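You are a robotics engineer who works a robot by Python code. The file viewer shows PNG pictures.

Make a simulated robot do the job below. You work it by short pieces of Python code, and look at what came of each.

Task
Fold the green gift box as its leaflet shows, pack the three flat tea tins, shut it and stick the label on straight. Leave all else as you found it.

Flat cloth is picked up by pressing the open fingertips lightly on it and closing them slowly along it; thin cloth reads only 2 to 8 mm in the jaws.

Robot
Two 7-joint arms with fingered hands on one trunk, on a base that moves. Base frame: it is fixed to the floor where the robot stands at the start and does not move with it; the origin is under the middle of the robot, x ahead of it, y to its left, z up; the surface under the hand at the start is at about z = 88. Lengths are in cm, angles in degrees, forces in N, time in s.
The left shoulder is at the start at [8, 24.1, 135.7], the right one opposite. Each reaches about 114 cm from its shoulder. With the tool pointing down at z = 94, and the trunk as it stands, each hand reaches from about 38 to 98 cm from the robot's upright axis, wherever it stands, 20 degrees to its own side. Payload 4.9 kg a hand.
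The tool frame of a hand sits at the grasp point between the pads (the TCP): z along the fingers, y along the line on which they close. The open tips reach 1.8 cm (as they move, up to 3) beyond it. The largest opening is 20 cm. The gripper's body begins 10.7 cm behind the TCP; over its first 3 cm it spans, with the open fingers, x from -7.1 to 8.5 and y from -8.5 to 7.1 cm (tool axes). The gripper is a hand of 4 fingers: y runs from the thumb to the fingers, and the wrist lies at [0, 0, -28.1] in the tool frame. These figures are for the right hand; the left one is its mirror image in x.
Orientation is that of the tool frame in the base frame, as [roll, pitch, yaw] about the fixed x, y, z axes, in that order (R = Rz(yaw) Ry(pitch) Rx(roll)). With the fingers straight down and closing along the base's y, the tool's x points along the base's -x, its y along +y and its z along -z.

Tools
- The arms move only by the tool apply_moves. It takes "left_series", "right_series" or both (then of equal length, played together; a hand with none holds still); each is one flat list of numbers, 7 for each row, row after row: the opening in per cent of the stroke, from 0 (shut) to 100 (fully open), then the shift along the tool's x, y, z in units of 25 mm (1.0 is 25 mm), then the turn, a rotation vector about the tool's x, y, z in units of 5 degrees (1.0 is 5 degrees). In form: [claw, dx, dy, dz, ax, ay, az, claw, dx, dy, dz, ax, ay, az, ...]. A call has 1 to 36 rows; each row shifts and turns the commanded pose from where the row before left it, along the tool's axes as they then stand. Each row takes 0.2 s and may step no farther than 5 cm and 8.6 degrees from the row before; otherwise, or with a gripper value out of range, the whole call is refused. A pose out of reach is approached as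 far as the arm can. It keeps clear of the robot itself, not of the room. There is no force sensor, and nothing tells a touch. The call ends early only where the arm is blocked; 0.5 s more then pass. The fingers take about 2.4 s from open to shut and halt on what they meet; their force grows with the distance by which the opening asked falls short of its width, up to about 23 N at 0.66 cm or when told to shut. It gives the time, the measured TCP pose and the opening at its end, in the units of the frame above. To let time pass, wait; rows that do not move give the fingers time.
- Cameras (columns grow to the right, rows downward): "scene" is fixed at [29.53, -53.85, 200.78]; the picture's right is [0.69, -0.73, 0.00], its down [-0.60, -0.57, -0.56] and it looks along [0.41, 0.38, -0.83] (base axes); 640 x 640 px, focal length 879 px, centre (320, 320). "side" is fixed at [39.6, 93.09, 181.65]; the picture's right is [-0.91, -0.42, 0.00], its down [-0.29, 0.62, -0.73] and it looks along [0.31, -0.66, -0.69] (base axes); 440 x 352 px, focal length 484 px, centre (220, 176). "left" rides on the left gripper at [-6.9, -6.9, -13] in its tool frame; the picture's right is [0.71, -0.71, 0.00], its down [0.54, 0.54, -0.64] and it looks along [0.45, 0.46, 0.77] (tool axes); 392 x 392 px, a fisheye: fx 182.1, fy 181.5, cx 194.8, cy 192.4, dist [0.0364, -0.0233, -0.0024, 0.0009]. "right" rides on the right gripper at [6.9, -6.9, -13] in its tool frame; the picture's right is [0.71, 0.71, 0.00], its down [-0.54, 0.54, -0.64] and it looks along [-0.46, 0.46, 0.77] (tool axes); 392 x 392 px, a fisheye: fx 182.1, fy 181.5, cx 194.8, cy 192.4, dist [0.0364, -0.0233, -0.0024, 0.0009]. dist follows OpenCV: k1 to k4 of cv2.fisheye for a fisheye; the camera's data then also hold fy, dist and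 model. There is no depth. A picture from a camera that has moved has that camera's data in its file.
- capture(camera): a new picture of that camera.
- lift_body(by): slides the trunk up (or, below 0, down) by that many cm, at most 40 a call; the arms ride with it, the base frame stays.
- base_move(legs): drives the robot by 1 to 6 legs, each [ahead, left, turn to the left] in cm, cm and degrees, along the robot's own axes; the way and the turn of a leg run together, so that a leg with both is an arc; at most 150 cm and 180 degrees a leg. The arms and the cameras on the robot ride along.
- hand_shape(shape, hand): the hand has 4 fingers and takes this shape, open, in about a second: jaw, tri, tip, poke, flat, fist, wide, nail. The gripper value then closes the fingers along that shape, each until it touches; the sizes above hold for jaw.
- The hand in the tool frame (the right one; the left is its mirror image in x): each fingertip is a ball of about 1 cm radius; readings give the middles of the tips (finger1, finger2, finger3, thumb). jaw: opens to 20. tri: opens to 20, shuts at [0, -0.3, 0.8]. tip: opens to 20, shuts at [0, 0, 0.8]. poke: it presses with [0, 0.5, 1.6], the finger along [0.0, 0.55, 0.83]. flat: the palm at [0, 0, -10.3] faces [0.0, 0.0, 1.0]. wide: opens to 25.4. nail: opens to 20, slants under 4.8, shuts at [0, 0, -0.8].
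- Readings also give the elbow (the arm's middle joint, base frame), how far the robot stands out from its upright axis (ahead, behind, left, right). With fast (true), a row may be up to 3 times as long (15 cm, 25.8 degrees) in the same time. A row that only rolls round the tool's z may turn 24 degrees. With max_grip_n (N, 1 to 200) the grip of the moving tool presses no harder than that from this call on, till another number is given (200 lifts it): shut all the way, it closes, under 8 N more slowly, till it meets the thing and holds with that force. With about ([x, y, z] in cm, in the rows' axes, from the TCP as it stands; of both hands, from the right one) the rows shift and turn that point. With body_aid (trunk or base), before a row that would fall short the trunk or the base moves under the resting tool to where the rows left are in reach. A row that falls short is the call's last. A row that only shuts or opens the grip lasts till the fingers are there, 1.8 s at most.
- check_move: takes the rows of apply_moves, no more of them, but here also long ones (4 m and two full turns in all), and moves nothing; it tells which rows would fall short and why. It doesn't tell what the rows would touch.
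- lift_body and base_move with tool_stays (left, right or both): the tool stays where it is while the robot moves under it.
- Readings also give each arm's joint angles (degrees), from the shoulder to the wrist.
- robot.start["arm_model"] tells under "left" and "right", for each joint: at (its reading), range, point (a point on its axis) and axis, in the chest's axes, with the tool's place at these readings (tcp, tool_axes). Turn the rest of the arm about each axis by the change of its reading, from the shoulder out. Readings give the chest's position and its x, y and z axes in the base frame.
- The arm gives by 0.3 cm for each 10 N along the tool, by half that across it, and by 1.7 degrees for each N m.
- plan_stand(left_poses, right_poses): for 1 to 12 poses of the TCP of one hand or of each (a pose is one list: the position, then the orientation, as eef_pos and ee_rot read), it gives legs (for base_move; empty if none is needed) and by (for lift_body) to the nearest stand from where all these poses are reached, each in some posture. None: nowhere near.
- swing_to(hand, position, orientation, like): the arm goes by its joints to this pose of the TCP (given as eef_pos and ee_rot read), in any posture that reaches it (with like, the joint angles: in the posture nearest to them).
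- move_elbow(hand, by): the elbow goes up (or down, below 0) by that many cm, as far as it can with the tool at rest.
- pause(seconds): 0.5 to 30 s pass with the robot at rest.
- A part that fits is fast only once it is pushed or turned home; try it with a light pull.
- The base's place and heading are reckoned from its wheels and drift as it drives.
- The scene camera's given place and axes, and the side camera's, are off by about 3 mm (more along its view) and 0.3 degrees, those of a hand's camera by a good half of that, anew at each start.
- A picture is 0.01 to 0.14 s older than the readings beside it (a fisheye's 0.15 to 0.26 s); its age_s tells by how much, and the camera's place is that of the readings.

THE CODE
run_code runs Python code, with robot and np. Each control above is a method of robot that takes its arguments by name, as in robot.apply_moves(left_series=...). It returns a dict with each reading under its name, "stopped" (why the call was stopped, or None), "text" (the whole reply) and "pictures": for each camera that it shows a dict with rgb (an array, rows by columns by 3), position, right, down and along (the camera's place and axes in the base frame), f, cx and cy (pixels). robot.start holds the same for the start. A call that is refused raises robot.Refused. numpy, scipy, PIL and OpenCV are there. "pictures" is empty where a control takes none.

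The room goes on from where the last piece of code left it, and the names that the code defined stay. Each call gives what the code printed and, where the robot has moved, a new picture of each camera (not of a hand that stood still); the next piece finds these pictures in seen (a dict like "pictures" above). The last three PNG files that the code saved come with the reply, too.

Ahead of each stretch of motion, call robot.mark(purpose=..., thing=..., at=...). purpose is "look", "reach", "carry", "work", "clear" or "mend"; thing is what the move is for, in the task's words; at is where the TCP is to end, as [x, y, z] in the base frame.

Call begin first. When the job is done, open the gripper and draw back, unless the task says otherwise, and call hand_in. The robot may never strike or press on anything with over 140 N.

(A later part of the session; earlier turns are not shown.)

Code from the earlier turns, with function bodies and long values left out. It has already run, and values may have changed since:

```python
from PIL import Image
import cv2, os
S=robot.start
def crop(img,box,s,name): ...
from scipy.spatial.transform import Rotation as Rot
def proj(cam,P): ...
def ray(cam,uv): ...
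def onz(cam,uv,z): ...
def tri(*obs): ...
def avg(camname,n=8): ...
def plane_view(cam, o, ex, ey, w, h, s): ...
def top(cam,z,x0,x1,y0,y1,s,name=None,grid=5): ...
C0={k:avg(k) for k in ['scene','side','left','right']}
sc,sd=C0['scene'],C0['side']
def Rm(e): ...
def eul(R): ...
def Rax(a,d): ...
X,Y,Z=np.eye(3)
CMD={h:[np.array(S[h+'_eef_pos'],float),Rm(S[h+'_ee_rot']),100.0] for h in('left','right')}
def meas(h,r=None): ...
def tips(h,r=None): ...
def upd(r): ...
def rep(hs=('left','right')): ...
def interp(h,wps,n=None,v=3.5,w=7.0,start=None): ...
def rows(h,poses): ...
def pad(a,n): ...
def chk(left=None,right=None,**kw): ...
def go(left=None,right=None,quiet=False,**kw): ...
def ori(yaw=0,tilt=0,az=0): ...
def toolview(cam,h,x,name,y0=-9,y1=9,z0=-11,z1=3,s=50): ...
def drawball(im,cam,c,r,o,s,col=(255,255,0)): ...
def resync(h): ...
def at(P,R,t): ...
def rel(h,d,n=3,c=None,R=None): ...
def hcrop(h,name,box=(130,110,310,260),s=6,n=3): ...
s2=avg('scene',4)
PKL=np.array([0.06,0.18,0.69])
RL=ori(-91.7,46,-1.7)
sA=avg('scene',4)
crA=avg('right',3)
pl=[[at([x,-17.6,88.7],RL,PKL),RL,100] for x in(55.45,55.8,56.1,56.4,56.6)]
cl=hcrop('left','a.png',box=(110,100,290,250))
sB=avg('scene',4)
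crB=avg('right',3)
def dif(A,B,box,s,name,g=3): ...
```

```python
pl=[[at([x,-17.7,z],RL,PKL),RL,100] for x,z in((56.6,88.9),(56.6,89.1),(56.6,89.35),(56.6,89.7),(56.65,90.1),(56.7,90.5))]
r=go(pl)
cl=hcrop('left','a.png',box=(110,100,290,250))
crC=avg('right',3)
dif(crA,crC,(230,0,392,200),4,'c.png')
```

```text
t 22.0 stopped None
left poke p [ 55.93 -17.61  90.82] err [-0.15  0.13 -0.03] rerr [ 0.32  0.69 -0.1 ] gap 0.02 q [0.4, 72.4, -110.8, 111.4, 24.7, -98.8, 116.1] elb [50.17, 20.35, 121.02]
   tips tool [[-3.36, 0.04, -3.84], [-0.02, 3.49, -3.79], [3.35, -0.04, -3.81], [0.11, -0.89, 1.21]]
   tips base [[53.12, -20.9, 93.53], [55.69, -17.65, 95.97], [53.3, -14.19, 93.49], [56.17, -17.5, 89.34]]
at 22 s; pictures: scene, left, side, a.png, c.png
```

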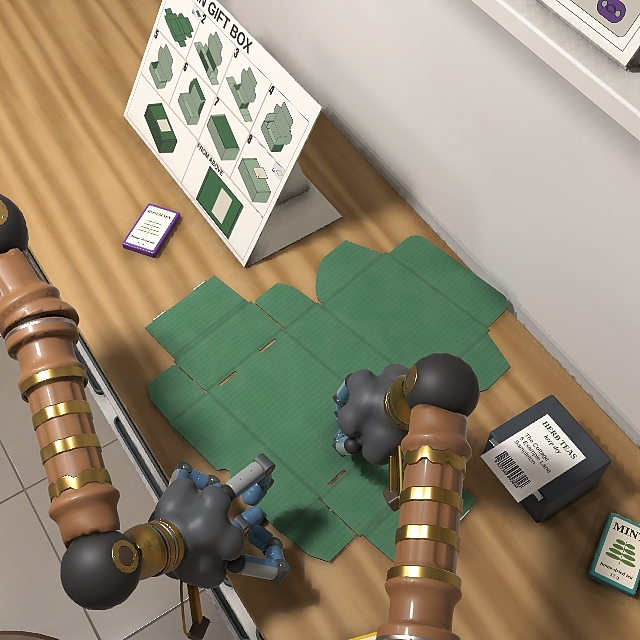

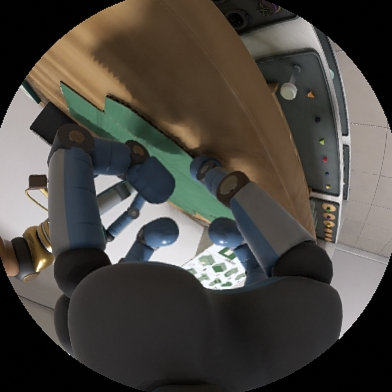

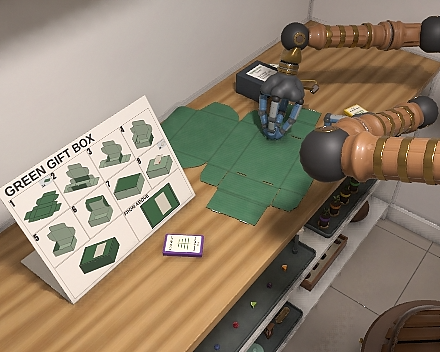

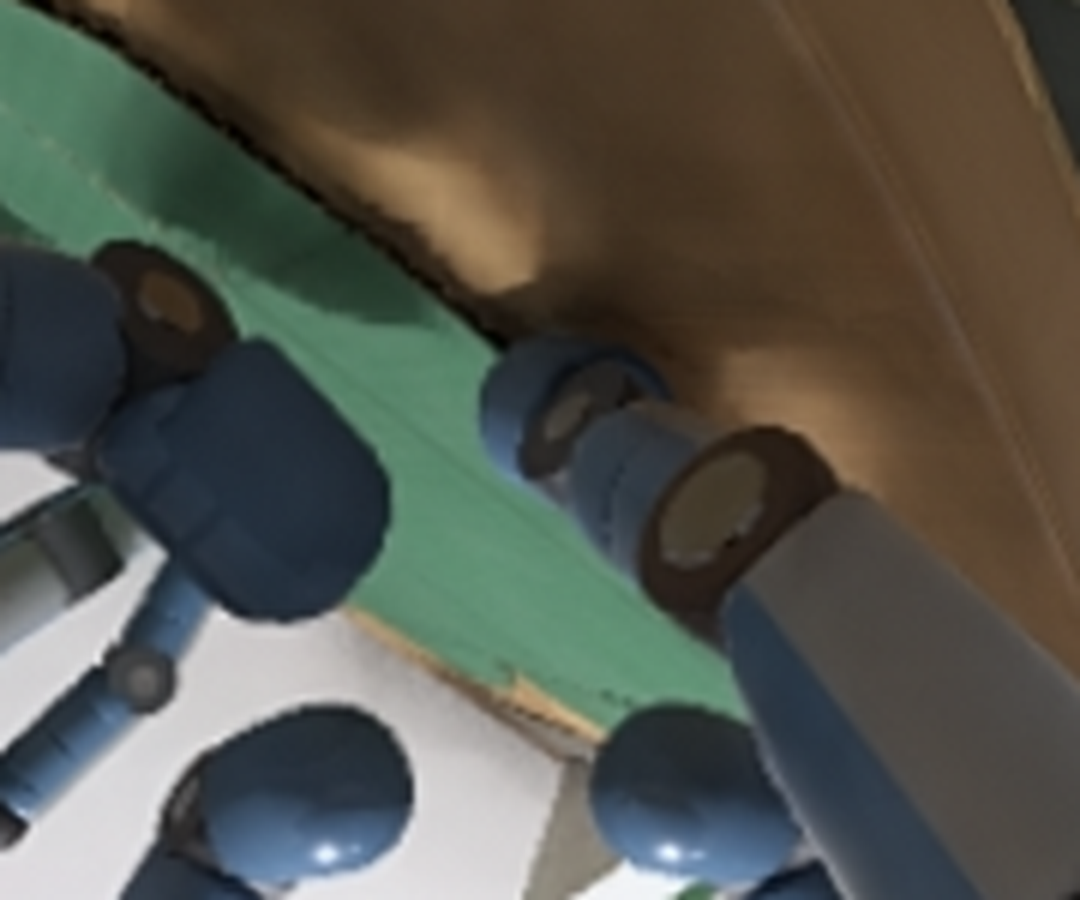

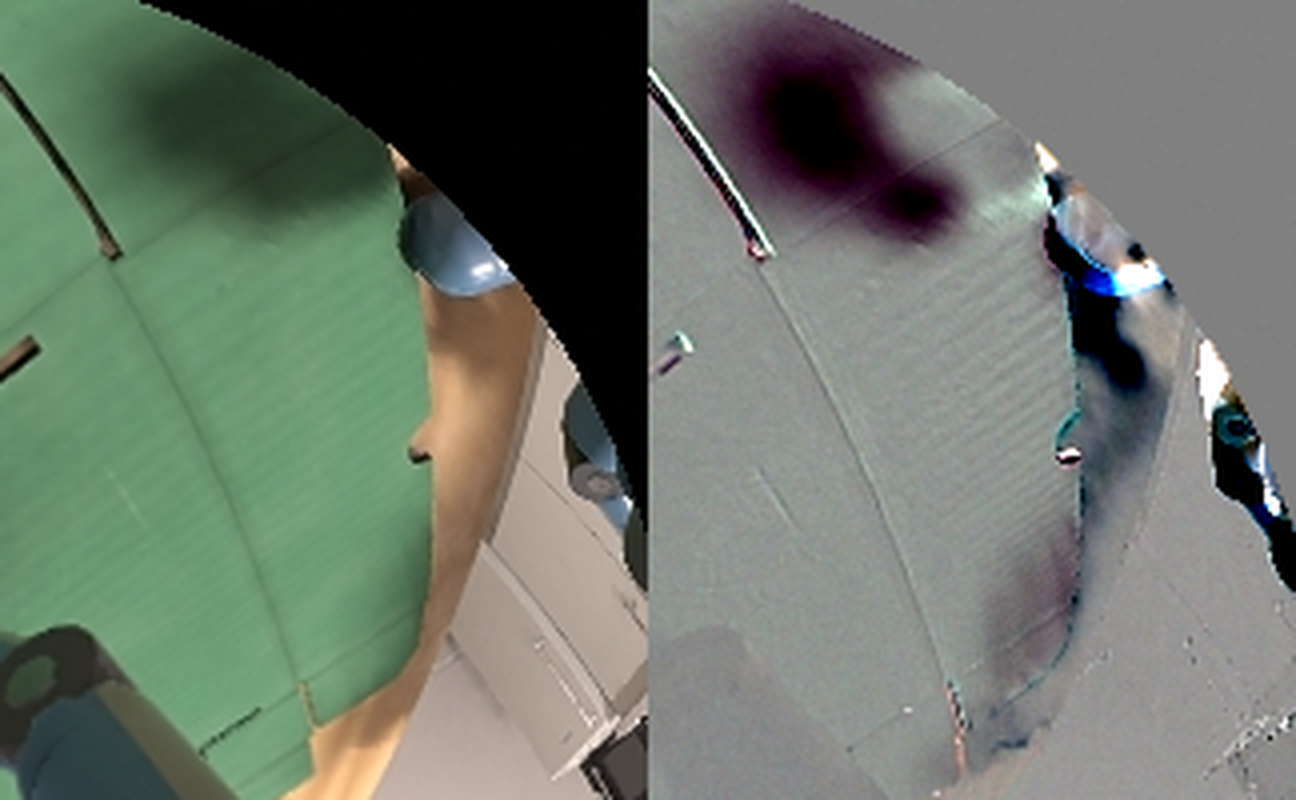

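```python
pl=[[at([x,-17.7,z],RL,PKL),RL,100] for x,z in((56.75,90.9),(56.85,91.4),(57.0,91.9),(57.15,92.4),(57.3,92.8))]
r=go(pl)
cl=hcrop('left','a.png',box=(110,100,290,250))
crC=avg('right',3)
dif(crA,crC,(230,0,392,200),4,'c.png')
```

```text
t 23.5 stopped None
left poke p [ 56.58 -17.83  93.13] err [-0.1  -0.09 -0.02] rerr [ 0.22  0.49 -0.1 ] gap 0.02 q [0.7, 74.2, -109.0, 112.5, 26.5, -99.6, 115.1] elb [50.39, 20.72, 122.23]
   tips tool [[-3.36, 0.04, -3.84], [-0.02, 3.49, -3.79], [3.35, -0.04, -3.81], [-0.04, 0.05, 0.74]]
   tips base [[53.76, -21.11, 95.84], [56.32, -17.86, 98.28], [53.94, -14.4, 95.78], [57.14, -17.89, 92.65]]
at 24 s; pictures: scene, left, side, a.png, c.png
```

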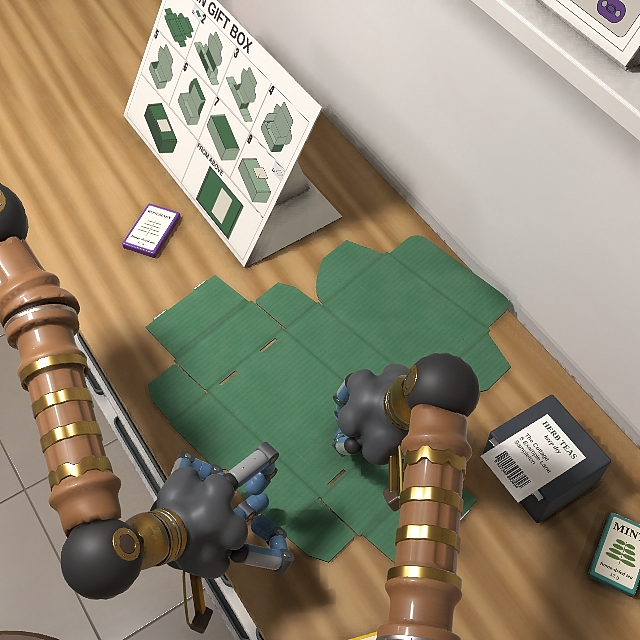

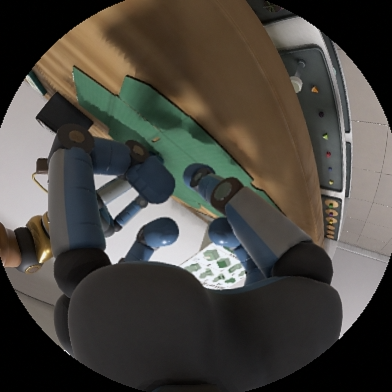

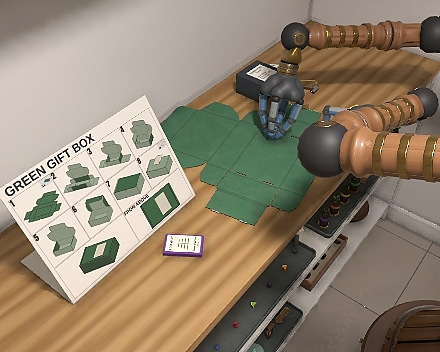

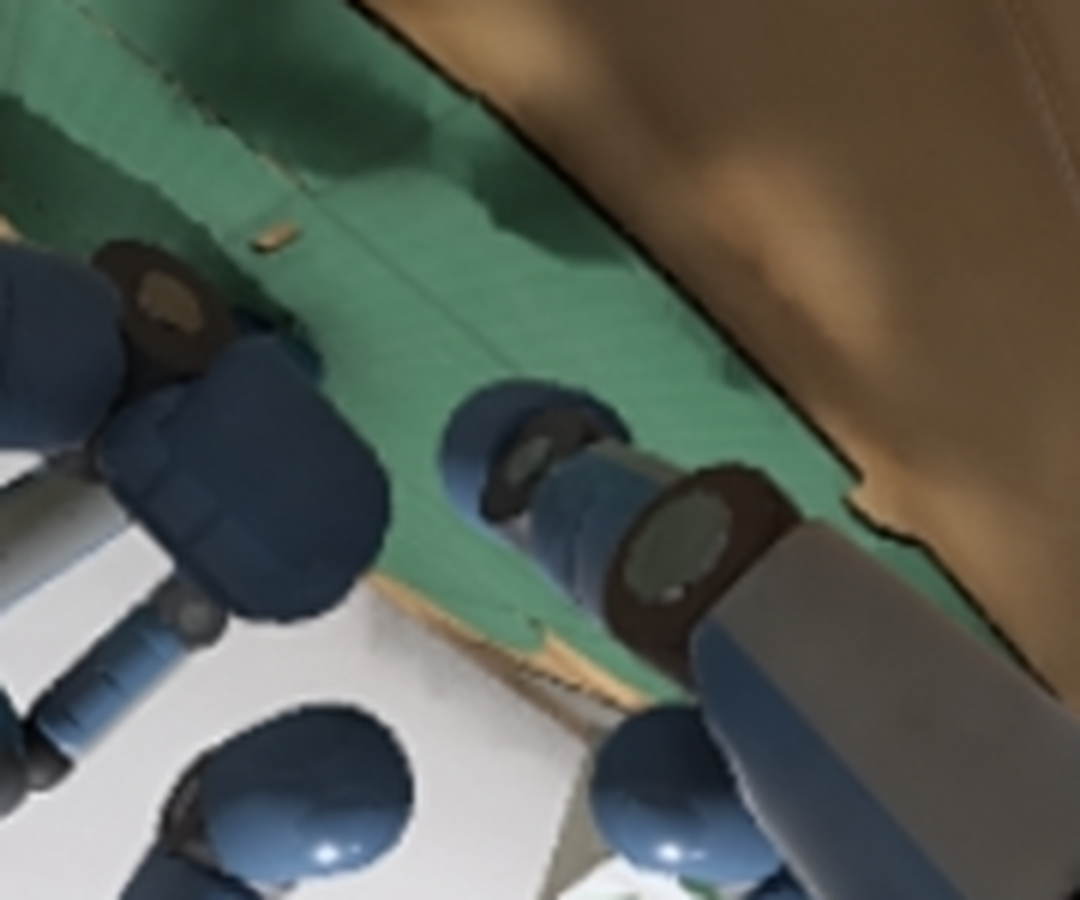

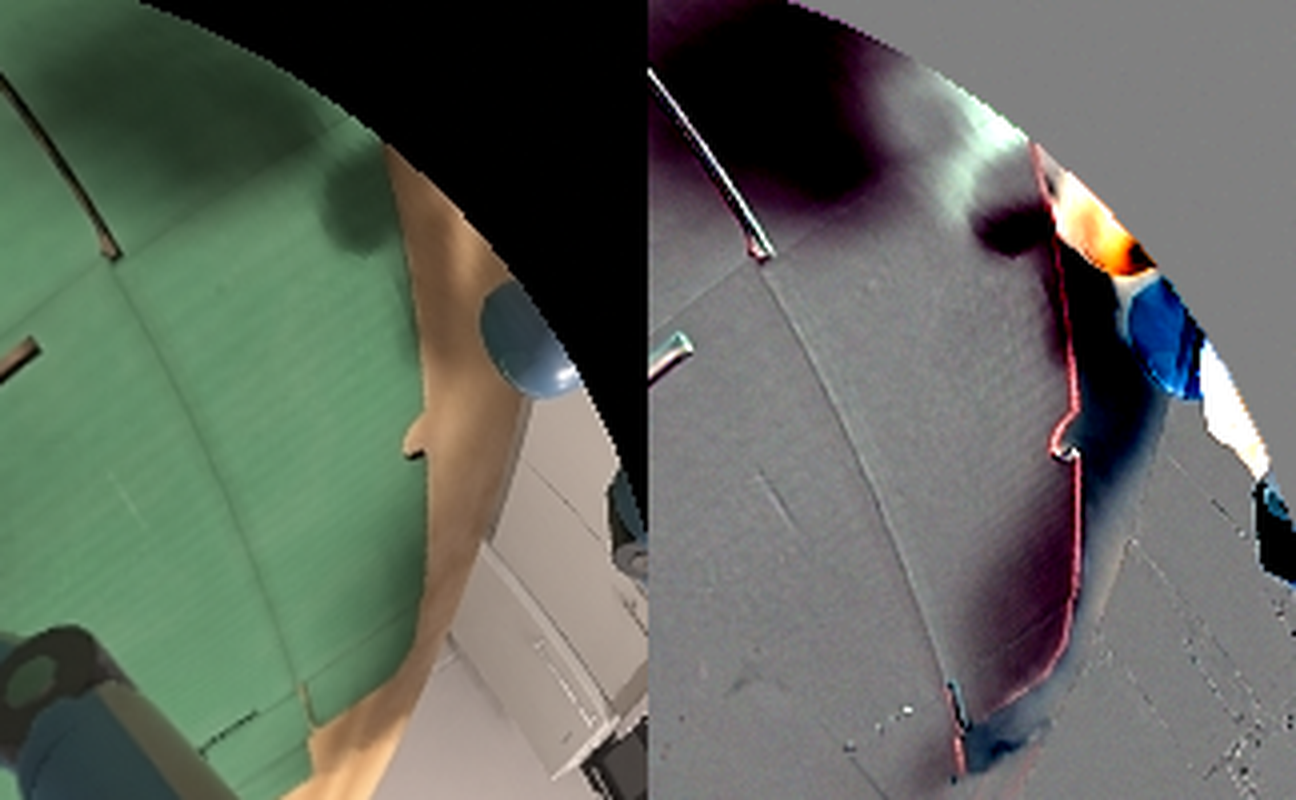

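```python
def align(a,b):
    a=a/np.linalg.norm(a); b=b/np.linalg.norm(b); v=np.cross(a,b); return Rot.from_rotvec(v/np.linalg.norm(v)*np.arcsin(np.linalg.norm(v))).as_matrix()
CORR={'scene':align(np.array([71.6,-10.12,88.2])-sc['position'],np.array([71.7,-10.97,88.2])-sc['position']),
      'side':align(np.array([72.0,-10.95,88.2])-sd['position'],np.array([71.7,-10.97,88.2])-sd['position'])}
def fix(c,name):
    c=dict(c)
    if name in CORR:
        for k in('right','down','along'): c[k]=CORR[name]@c[k]
    return c
def shot(name,n=3): return fix(avg(name,n),name)
def overlay(cam,box,s,balls=(),lines=(),name=None):
    im=cv2.resize(cam['rgb'][box[1]:box[3],box[0]:box[2]],None,fx=s,fy=s,interpolation=cv2.INTER_CUBIC)
    for b in balls: drawball(im,cam,np.array(b),1.0,box[:2],s)
    for L in lines:
        L=np.array(L); P=np.vstack([np.linspace(a,b,12) for a,b in zip(L,L[1:])])
        uv=(proj(cam,P)-np.array(box[:2])+.5)*s
        cv2.polylines(im,[np.round(uv*16).astype(np.int32)],False,(255,60,60),1,cv2.LINE_AA,4)
    if name: Image.fromarray(im).save(name)
    return im
overlay(fix(C0['scene'],'scene'),(40,130,220,270),6,tips('left',S),name='a.png')
overlay(fix(C0['side'],'side'),(150,50,410,250),4,np.vstack([tips('left',S),tips('right',S)]),name='b.png')
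s3=shot('scene',4)
_=top(s3,88.2,42,110,-50,35,13,'c.png')
```

```text
at 24 s; pictures: a.png, b.png, c.png
```

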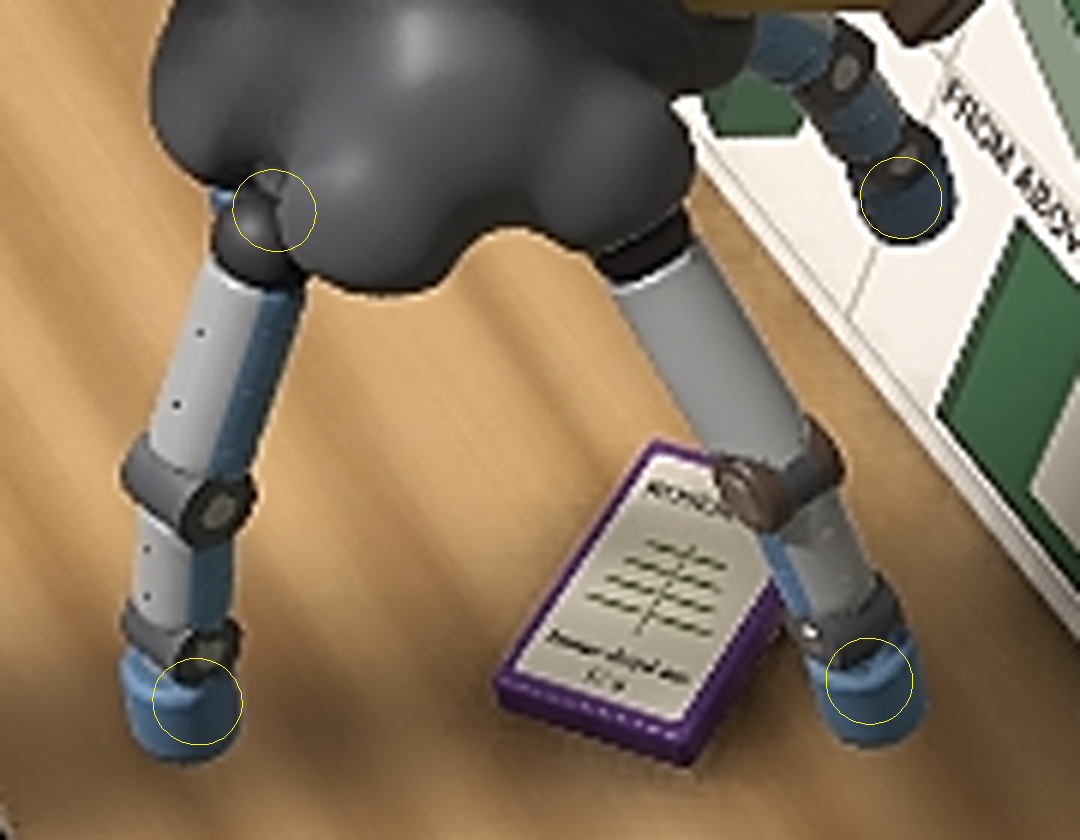

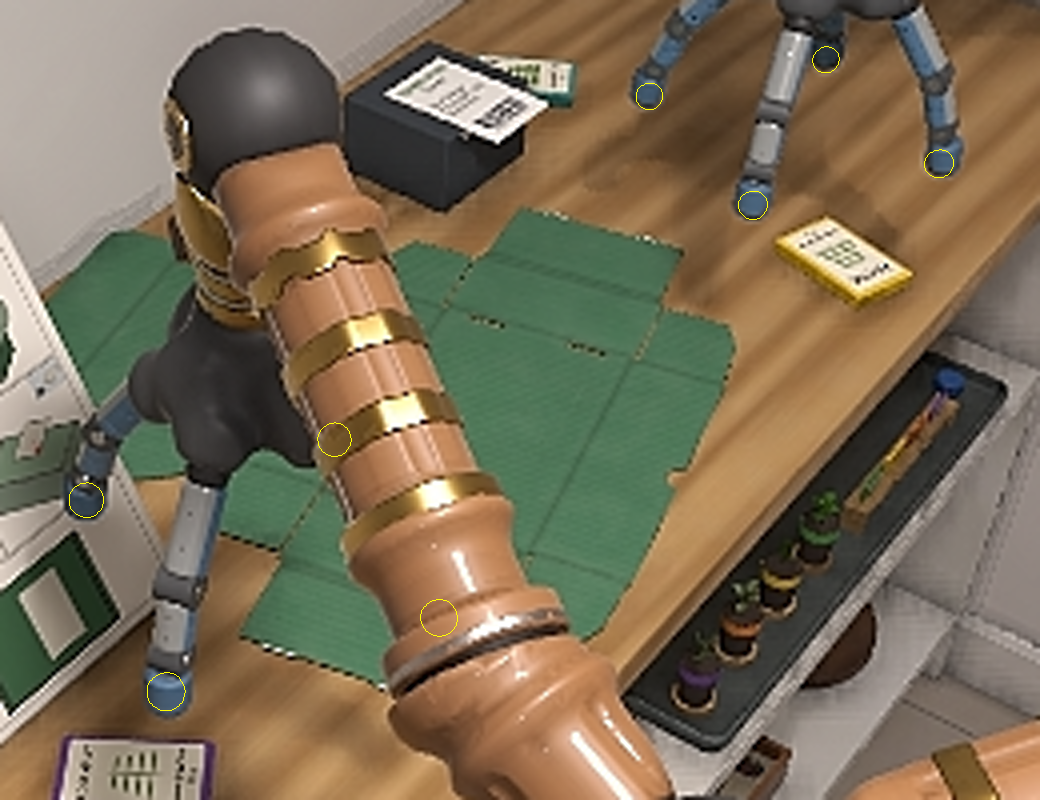

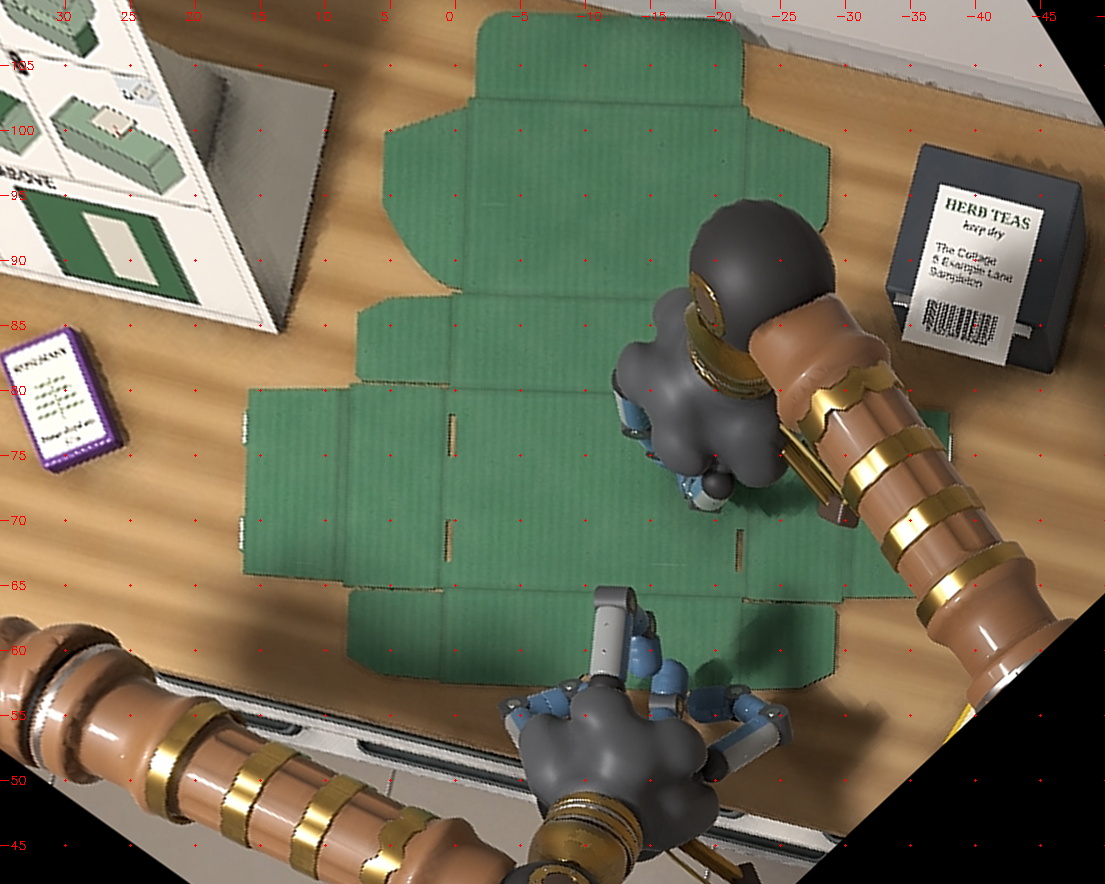

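```python
ZT=88.0
TA=-12.8; VH=Rax(Z,TA)@X; UH=Rax(Z,TA)@Y; V0=53.05*np.cos(np.radians(TA))
def tvu(v,u,z=ZT): return VH*(v+V0)+UH*u+Z*z
def tov(p): p=np.array(p,float); return np.array([p@VH-V0,p@UH,p[2]])
def T(R=np.eye(3),p=(0,0,0)): M=np.eye(4); M[:3,:3]=R; M[:3,3]=p; return M
def ap(M,P): return np.array(P,float)@M[:3,:3].T+M[:3,3]
def hinge(p,yaw,ang): return T(Rax(Z,yaw)@Rax(Y,-ang),p)   # child x runs away from the crease, child z is the inside normal
HA,HB=7.74,11.9
BOX=dict(x=72.15,y=-10.95,yaw=-1.85,tip=0)
def frames(B):
    g=lambda k:B.get(k,0)
    F={'base':T(Rax(Z,B['yaw']),[B['x'],B['y'],ZT+0.1])}
    if g('tip'):
        e=tvu(0,0,ZT); F['base']=T(p=e)@T(Rax(UH,-B['tip']))@T(p=-e)@F['base']
    F['front']=F['base']@hinge([-HA,0,0],180,g('front')); F['back']=F['base']@hinge([HA,0,0],0,g('back'))
    F['efl']=F['front']@hinge([0,-11.55,0],-90,g('efl')); F['efr']=F['front']@hinge([0,11.55,0],90,g('efr'))
    F['ebl']=F['back']@hinge([0,11.55,0],90,g('ebl')); F['ebr']=F['back']@hinge([0,-11.55,0],-90,g('ebr'))
    F['lid']=F['back']@hinge([7.33,0,0],0,g('lid')); F['tuck']=F['lid']@hinge([15.07,0,0],0,g('tuck'))
    F['dl']=F['lid']@hinge([0,10.8,0],90,g('dl')); F['dr']=F['lid']@hinge([0,-10.8,0],-90,g('dr'))
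    for s,sg in(('l',1),('r',-1)):
        F['s'+s]=F['base']@hinge([0,sg*HB,0],sg*90,g('s'+s)); F['p'+s]=F['s'+s]@hinge([7.38,0,0],0,g('p'+s)); F['i'+s]=F['p'+s]@hinge([0.77,0,0],0,g('i'+s))
    return F
def rect(l,w): return [(0,-w),(l,-w),(l,w),(0,w)]
EAR=[(0,0.3),(6.8,0.3),(7.3,0.8),(7.3,5.65),(4.8,6.9),(0,7.15)]
DUST=[(0,0.25),(1.3,0.45),(2.6,1.4),(4.4,3.3),(5.7,5.2),(6.4,6.9),(6.4,12.05),(0,14.55)]
mir=lambda L:[(a,-b) for a,b in L][::-1]
POLY={'base':[(-HA,-HB),(HA,-HB),(HA,HB),(-HA,HB)],'front':rect(7.35,11.55),'back':rect(7.33,11.55),'lid':rect(15.07,10.8),
 'tuck':[(0,-10.3),(5,-10.3),(6.3,-9.7),(6.73,-8.5),(6.73,8.5),(6.3,9.7),(5,10.3),(0,10.3)],'efl':EAR,'efr':mir(EAR),'ebl':mir(EAR),'ebr':EAR,'dl':mir(DUST),'dr':DUST}
for s in 'lr': POLY['s'+s]=rect(7.38,7.74); POLY['p'+s]=rect(0.77,7.2); POLY['i'+s]=rect(7.08,7.2)
def blines(B,keys=None):
    F=frames(B); return [ap(F[k],[(a,b,0) for a,b in P+P[:1]]) for k,P in POLY.items() if keys is None or k in keys]
def pdist(M,P,Q):
    q=(Q-M[:3,3])@M[:3,:3]; P=np.array(P); d=np.full(len(q),1e9); ins=np.ones(len(q),bool)
    for a,b in zip(P,np.roll(P,-1,0)):
        e=b-a; w=q[:,:2]-a; t=np.clip(w@e/(e@e),0,1); d=np.minimum(d,np.linalg.norm(w-t[:,None]*e,axis=1)); ins&=(e[0]*w[:,1]-e[1]*w[:,0])>=0
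    d[ins]=0; return np.hypot(d,q[:,2])-0.1
def chain(pts,r,name):
    out=[]
    for a,b in zip(pts,pts[1:]):
        a,b=np.array(a,float),np.array(b,float)
        for t in np.linspace(0,1,int(np.linalg.norm(b-a)/0.9)+2)[1:]: out.append((*(a+t*(b-a)),r,name))
    return out
def handmodel(h,shape,gap=0):
    sx=1 if h=='right' else -1; S_=[]
    dirs={'f1':(sx,0),'f2':(0,1),'f3':(-sx,0),'th':(0,-1)}
    def ik(rt,zt,dist=(0.0,2.5)):
        D=np.array([rt+dist[0],zt-dist[1]]); B0=np.array([5.5,-10.7]); L=min(np.linalg.norm(D-B0),10.05); u=(D-B0)/np.linalg.norm(D-B0)
        a=(36-16.6+L*L)/(2*L); P=B0+a*u+np.sqrt(max(36-a*a,0))*np.array([u[1],-u[0]]); return [tuple(B0),tuple(P),tuple(D),(rt,zt)]
    for n,(dx,dy) in dirs.items():
        if shape=='poke': pr=[(5.5,-10.7),(3.1,-5.2),(0.8,-1.6),(-0.2,0.69)] if n=='th' else [(5.5,-10.7),(9.1,-5.8),(5.7,-3.0),(3.35,-3.8)]
        elif shape in('tip','nail') and n in('f1','f3'): pr=[(5.5,-10.7),(9.7,-6.4),(12.6,-3.2),(14.4,-1.25)]
        else: pr=ik(1+gap/2,0.8,(0.6,2.4) if gap<4 else (0,2.5))
        P=[(dx*r,dy*r,z) for r,z in pr]
        S_+=chain(P[:3],1.2,n)+chain(P[2:],1.05,n+'_tip')
    for a in range(0,360,30):
        for z in(-12.5,-14.5): S_.append((5.3*np.cos(np.radians(a)),5.3*np.sin(np.radians(a)),z,2.3,'body'))
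    S_+=chain([(0,0,-12),(0,0,-24)],3.6,'neck')+[(0,0,-28.1,5.3,'wrist'),(7.2*sx,-7.2,-13.6,1.7,'cam')]+chain([(3*sx,-3,-17),(7*sx,-7,-14.5)],0.9,'cam')
    return np.array([s[:4] for s in S_]),[s[4] for s in S_]
def boxobs(v0,v1,u0,u1,z0,z1):
    def f(Q):
        q=np.c_[Q@VH-V0,Q@UH,Q[:,2]]; lo=np.array([v0,u0,z0]); hi=np.array([v1,u1,z1]); return np.linalg.norm(np.maximum(np.maximum(lo-q,q-hi),0),axis=1)
    return f
def leaf(Q):
    q=np.c_[Q@VH-V0,Q@UH,Q[:,2]]; d1=np.maximum(31.8-q[:,1],0); d2=np.maximum(-((q[:,0]-27.4)*0.877-(q[:,2]-88)*0.48),0); d3=np.maximum(q[:,2]-115,0); return np.sqrt(d1**2+d2**2+d3**2)
OBS={'table':boxobs(0,60,-120,120,83,88),'dispenser':boxobs(34,51,-28.5,-15,88,96.5),'leaflet':leaf,'wall':boxobs(57.5,90,-200,200,0,250),
     'thyme':boxobs(3,15,-33,-23,88,89.7),'rosemary':boxobs(14,27,41.5,51,88,89.7)}
def clear(h,pose,shape,B,gap=0,other=None,lim=1.0):
    H,N=handmodel(h,shape,gap); Q=pose[0]+H[:,:3]@pose[1].T; F=frames(B); res={}
    ds={k:pdist(F[k],POLY[k],Q) for k in POLY}; ds.update({k:f(Q) for k,f in OBS.items()})
    if other:
        oh,op,osh,og=other; H2,_=handmodel(oh,osh,og); Q2=op[0]+H2[:,:3]@op[1].T
        ds['OTHER']=(np.linalg.norm(Q[:,None]-Q2[None],axis=2)-H2[:,3]).min(1)-2
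    for k,d in ds.items():
        d=d-H[:,3]
        for i in np.where(d<lim)[0]: res[(N[i],k)]=min(res.get((N[i],k),9),round(float(d[i]),1))
    return ' '.join(f'{a}/{b}:{d}' for (a,b),d in res.items())
overlay(s3,(130,220,530,590),3,lines=blines(BOX),name='a.png')
B1=dict(x=tvu(4.74,12)[0],y=tvu(4.74,12)[1],yaw=TA); print(B1)
RL=ori(-100,20,-10)
pL=ap(frames(BOX)['base'],[-7.0,4,0]); print(pL)
def rigid(pose,B0,B1,n):
    out=[]; vel=np.minimum(1,np.minimum(np.arange(1,n+1),np.arange(n,0,-1))/3.0)
    for s in np.cumsum(vel)/vel.sum():
        Bs={k:B0[k]+(B1[k]-B0[k])*s for k in('x','y','yaw')}; M=frames(Bs)['base']@np.linalg.inv(frames({k:B0[k] for k in Bs})['base'])
        out.append([ap(M,pose[0]),M[:3,:3]@pose[1],pose[2]])
    return out
pl=interp('left',[(at([pL[0]-1,pL[1]-1,91.5],RL,PKL),RL,100),(at([pL[0],pL[1],89.05],RL,PKL),RL,100)],n=8)
dl=rigid(pl[-1],BOX,B1,14); dr=rigid(CMD['right'],BOX,B1,14)
chk(pl+dl,[CMD['right']]*8+dr)
print(clear('left',pl[-1],'poke',BOX,other=('right',CMD['right'],'jaw',0)))
```

```text
{'x': np.float64(57.72689767373762), 'y': np.float64(-0.8094221140220998), 'yaw': -12.8}
[65.28 -6.73 88.1 ]
every row is in reach
left fingertips at the last pose, as now bent (base frame): [[49.0, 2.1, 93.2], [53.3, 4.1, 94.4], [51.4, 8.4, 93.2], [51.6, 4.7, 88.9]]
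right fingertips at the last pose, as now bent (base frame): [[57.2, -8.5, 89.1], [58.3, -7.9, 89.5], [59.1, -8.9, 89.1], [58.0, -9.6, 88.8]]
th_tip/base:-0.2 th_tip/front:0.1 th_tip/table:0.0
at 24 s; pictures: scene, side, a.png
```

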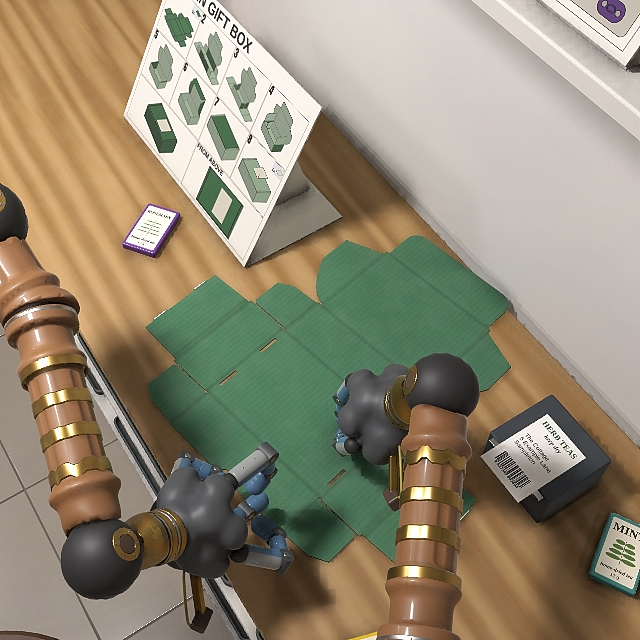

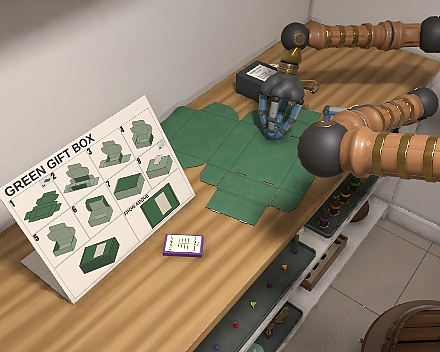

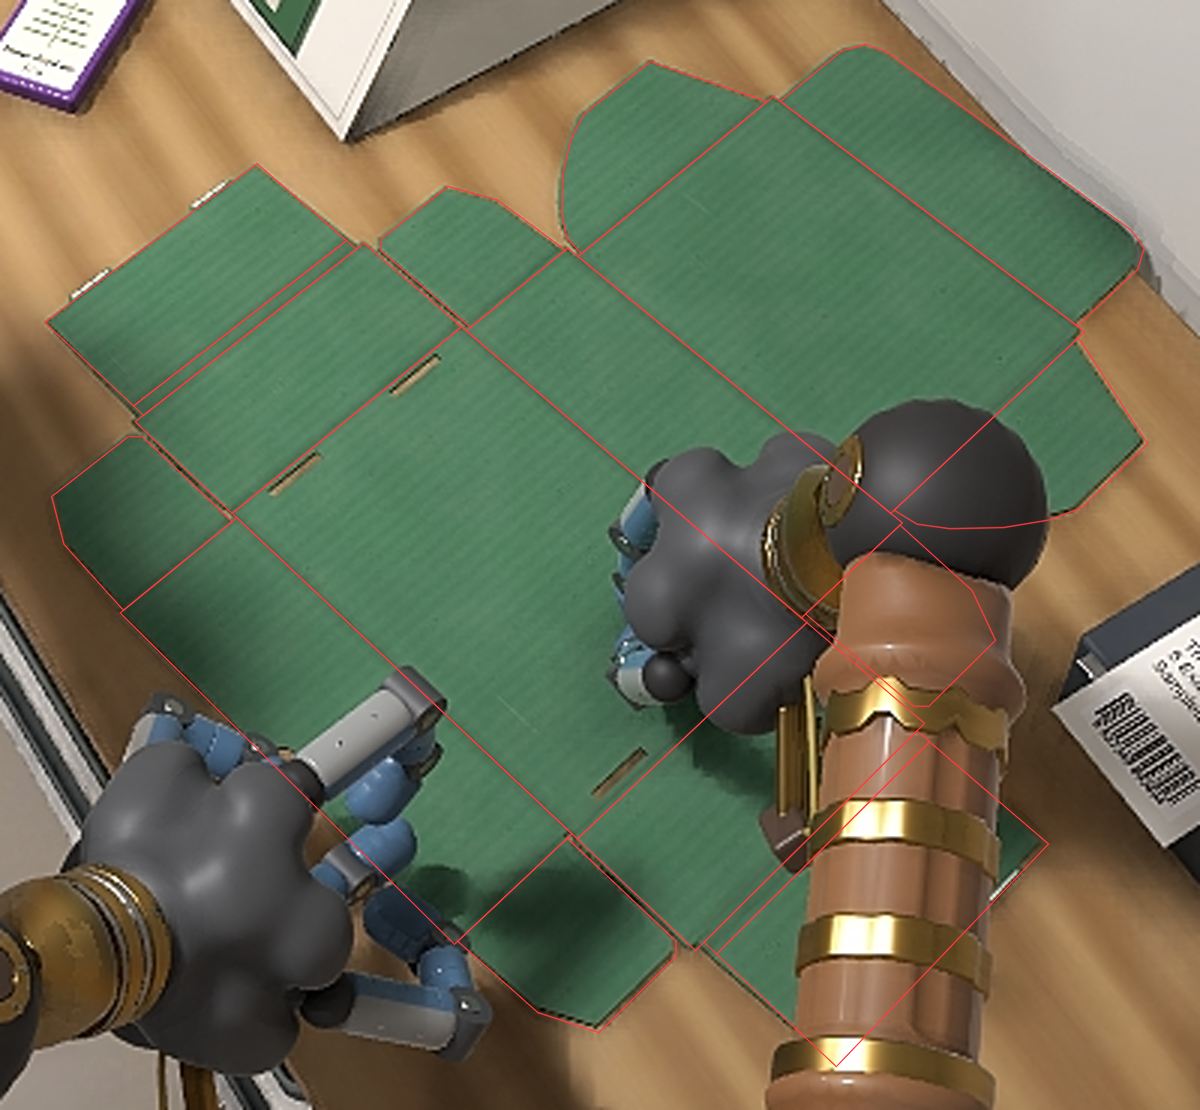

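```python
robot.mark(purpose='reach',thing='base of the green gift box',at=list(pl[-1][0]))
r=go(pl,rel('right',[0,0,0.2],n=8))
```

```text
t 25.6 stopped None
left poke p [64.72 -6.58 89.89] err [-0.15  0.13  0.25] rerr [-0.26  0.25 -0.3 ] gap 0.02 q [20.5, 77.9, -104.9, 106.2, 53.7, -75.9, 82.9] elb [50.15, 35.65, 125.16]
   tips tool [[-3.36, 0.04, -3.84], [-0.02, 3.49, -3.79], [3.35, -0.04, -3.81], [0.03, 0.4, 0.56]]
   tips base [[62.88, -9.64, 93.53], [66.69, -6.93, 94.64], [64.02, -3.03, 93.44], [65.28, -6.65, 89.5]]
right jaw p [ 74.2  -19.16  90.55] err [ 0.18 -0.07  0.43] rerr [-0.1  0.  -0.5] gap 0.01 q [48.6, 62.2, -83.0, 85.9, 82.0, -79.8, -56.3] elb [37.36, -51.46, 114.85]
   tips tool [[1.02, 0.1, 0.99], [0.01, 0.96, 0.84], [-1.03, 0.13, 0.86], [0.02, -0.86, 0.85]]
   tips base [[73.18, -18.64, 89.69], [74.2, -17.94, 90.19], [75.23, -18.69, 89.82], [74.18, -19.58, 89.42]]
at 26 s; pictures: scene, left, side
```

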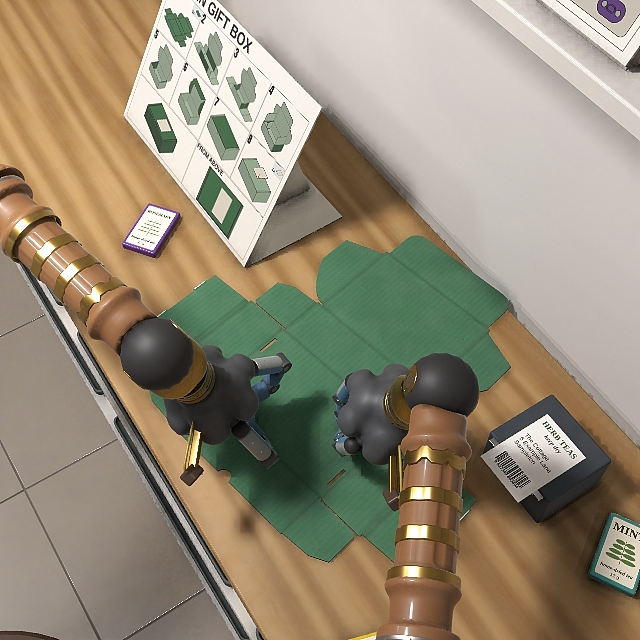

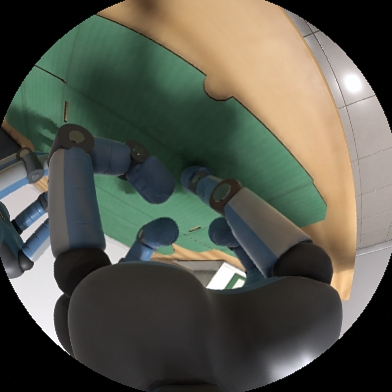

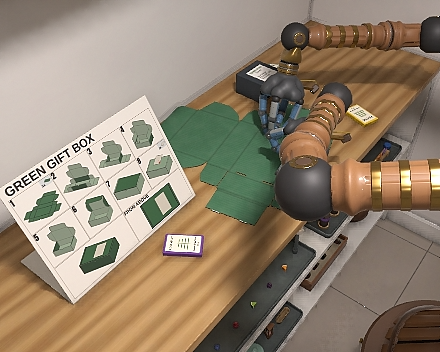

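```python
dl=rigid(CMD['left'],BOX,B1,16); dr=rigid(CMD['right'],BOX,B1,16)
robot.mark(purpose='carry',thing='green gift box blank',at=list(dl[-1][0]))
r=go(dl,dr)
BOX=dict(B1)
s3=shot('scene',3)
overlay(s3,(0,240,480,640),2.6,lines=blines(BOX),name='a.png')
```

```text
t 29.3 stopped None
left poke p [51.33  4.83 89.73] err [-0.06  0.1   0.09] rerr [-0.02  0.22  0.15] gap 0.02 q [38.7, 79.9, -115.6, 132.7, 44.5, -75.3, 82.7] elb [44.6, 48.59, 125.83]
   tips tool [[-3.36, 0.04, -3.84], [-0.02, 3.49, -3.79], [3.35, -0.04, -3.81], [-0.06, 0.09, 0.76]]
   tips base [[48.96, 2.14, 93.36], [53.2, 4.11, 94.48], [51.28, 8.44, 93.3], [51.63, 4.65, 89.05]]
right jaw p [57.98 -9.31 90.4 ] err [-0.04 -0.16  0.28] rerr [-0.02 -0.1  -0.05] gap 0.01 q [59.3, 54.0, -94.4, 118.4, 65.1, -79.7, -22.4] elb [29.84, -53.14, 109.24]
   tips tool [[1.02, 0.1, 0.99], [0.01, 0.96, 0.84], [-1.03, 0.13, 0.86], [0.02, -0.86, 0.85]]
   tips base [[57.08, -8.62, 89.54], [58.2, -8.11, 90.04], [59.08, -9.03, 89.68], [57.88, -9.72, 89.27]]
at 29 s; pictures: scene, right, left, side, a.png
```

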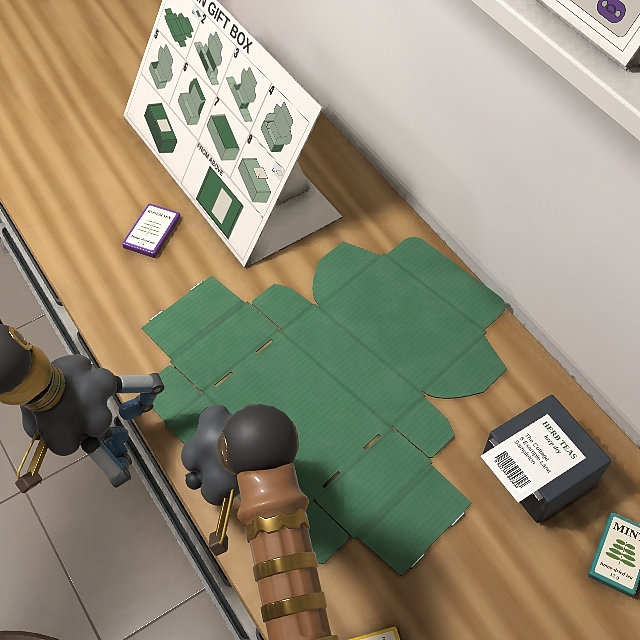

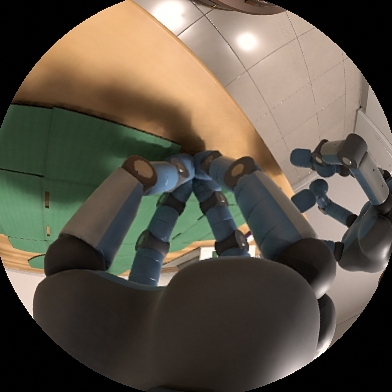

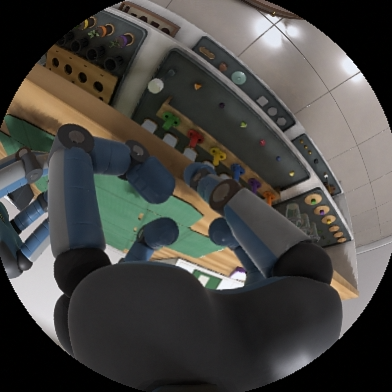

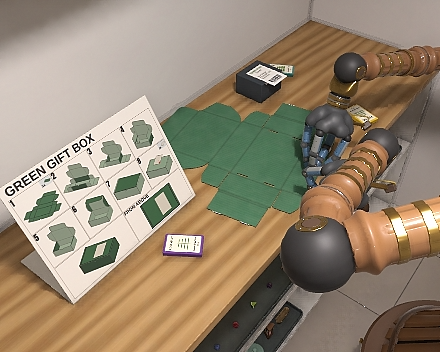

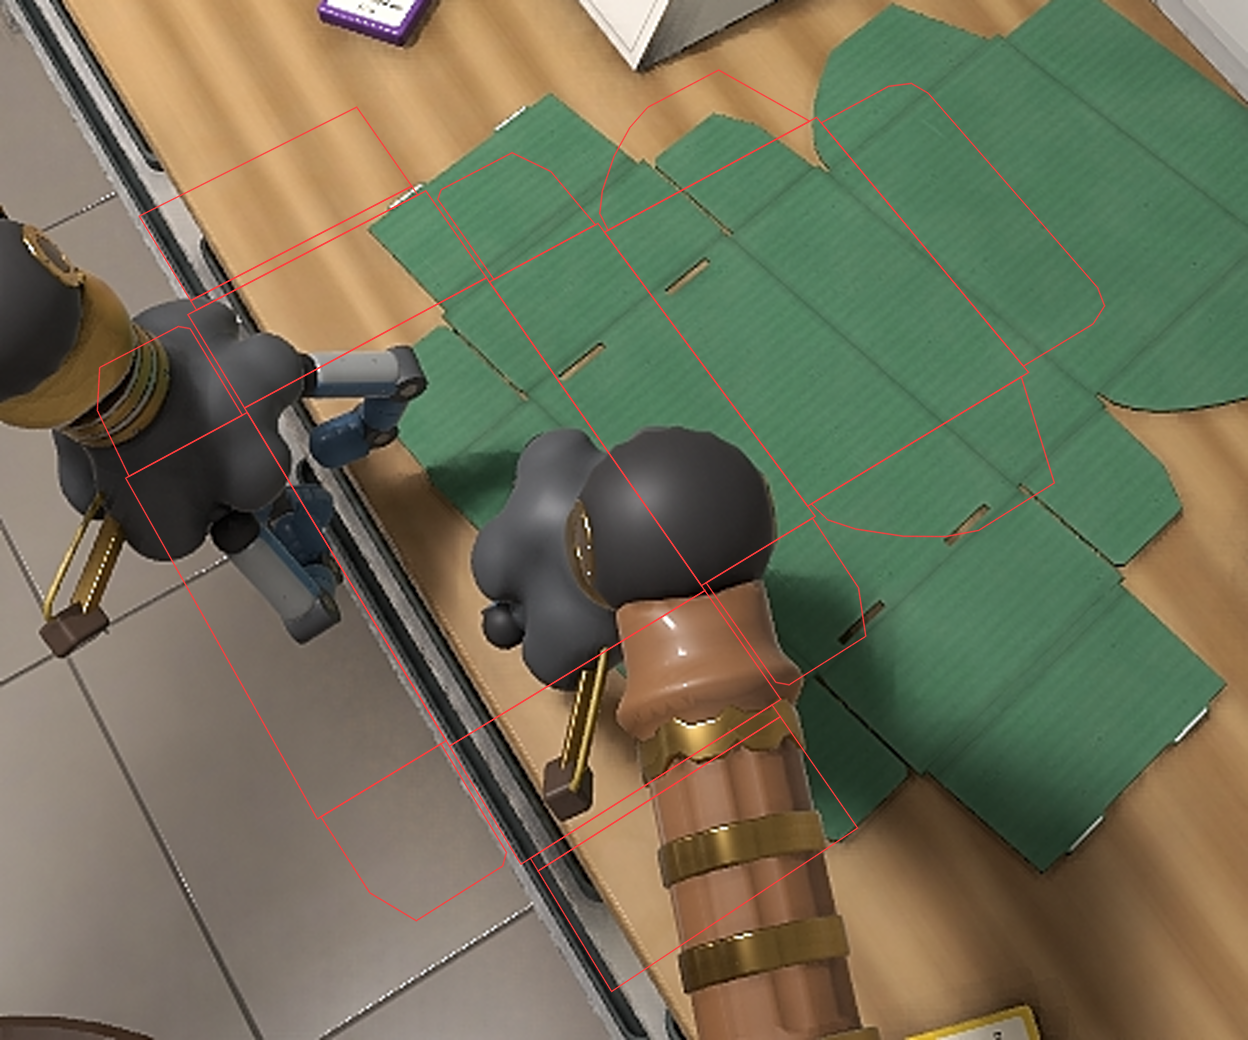

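```python
from scipy.optimize import minimize
from scipy import ndimage as ndi
def greenmask(im):
    f=im.astype(float); return (f[...,1]-np.maximum(f[...,0],f[...,2]))/(f.sum(-1)/3+15)
def edgedist(cam):
    g=cv2.resize(greenmask(cam['rgb']),None,fx=3,fy=3,interpolation=cv2.INTER_LINEAR); m=g>0.08
    e=m^ndi.binary_erosion(m); return ndi.distance_transform_edt(~e)/3
def fitbox(B,cams,keys,panels=None,trunc=3.0):
    DT=[edgedist(c) for c in cams]
    def cost(x,tr):
        Bb=dict(B); Bb.update(dict(zip(keys,x))); P=np.vstack([np.linspace(a,b,int(np.linalg.norm(pa-pb)*1.5)+2) for k,L in zip([k for k in POLY if panels is None or k in panels],blines(Bb,panels)) for a,b,pa,pb in zip(L,L[1:],np.array(POLY[k]),np.roll(np.array(POLY[k]),-1,0))])
        c=0
        for cam,D in zip(cams,DT):
            uv=(proj(cam,P)+.5)*3-.5; d=ndi.map_coordinates(D,[uv[:,1],uv[:,0]],order=1,cval=99); c+=np.mean(d**2/(d**2+tr**2))
        return c
    x=np.array([B.get(k,0) for k in keys],float)
    for tr in(trunc*2,trunc,1.0):
        st=np.array([0.4 if k in 'xy' else (1.0 if k=='yaw' else 4) for k in keys])
        x=minimize(cost,x,args=(tr,),method='Nelder-Mead',options=dict(initial_simplex=np.vstack([x,x+np.diag(st)]),xatol=0.01,fatol=1e-5,maxfev=1500)).x
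    Bb=dict(B); Bb.update({k:round(float(v),2) for k,v in zip(keys,x)}); return Bb
BOX=fitbox(dict(x=71.8,y=-10.9,yaw=-1),[s3],['x','y','yaw']); print(BOX)
RR=ori(0,0,0)
pR=ap(frames(BOX)['base'],[2,-6,0])
pr=interp('right',[([60,-10.5,92.5],ori(-8,20,80),10),([pR[0]-1,pR[1]+.3,92.5],RR,35),([pR[0],pR[1],89.75],RR,35)],n=11)
pl=rel('left',[1.2,4.9,2.6],n=6)
robot.mark(purpose='mend',thing='green gift box blank',at=list(pr[-1][0]))
r=go(pl,pr)
```

```text
{'x': 71.45, 'y': -10.45, 'yaw': -2.24}
t 32.7 stopped None
left poke p [52.49  9.68 92.22] err [-0.1   0.05 -0.02] rerr [-0.02  0.22  0.15] gap 0.02 q [45.4, 84.6, -115.2, 135.0, 47.6, -71.4, 78.3] elb [41.69, 53.2, 129.89]
   tips tool [[-3.36, 0.04, -3.84], [-0.02, 3.49, -3.79], [3.35, -0.04, -3.81], [-0.06, 0.09, 0.76]]
   tips base [[50.12, 6.99, 95.85], [54.36, 8.96, 96.97], [52.44, 13.29, 95.79], [52.79, 9.5, 91.54]]
right jaw p [ 73.17 -16.36  90.31] err [-0.04  0.16  0.56] rerr [-0.1  0.1 -0.2] gap 6.86 q [37.2, 69.8, -90.0, 88.3, 69.8, -89.4, -38.7] elb [44.08, -46.14, 120.6]
   tips tool [[4.51, -0.04, 0.76], [0.07, 4.45, 0.83], [-4.37, -0.03, 0.82], [-0.01, -4.41, 0.74]]
   tips base [[68.66, -16.39, 89.56], [73.11, -11.91, 89.47], [77.54, -16.41, 89.48], [73.16, -20.77, 89.58]]
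at 33 s; pictures: scene, right, left, side
```

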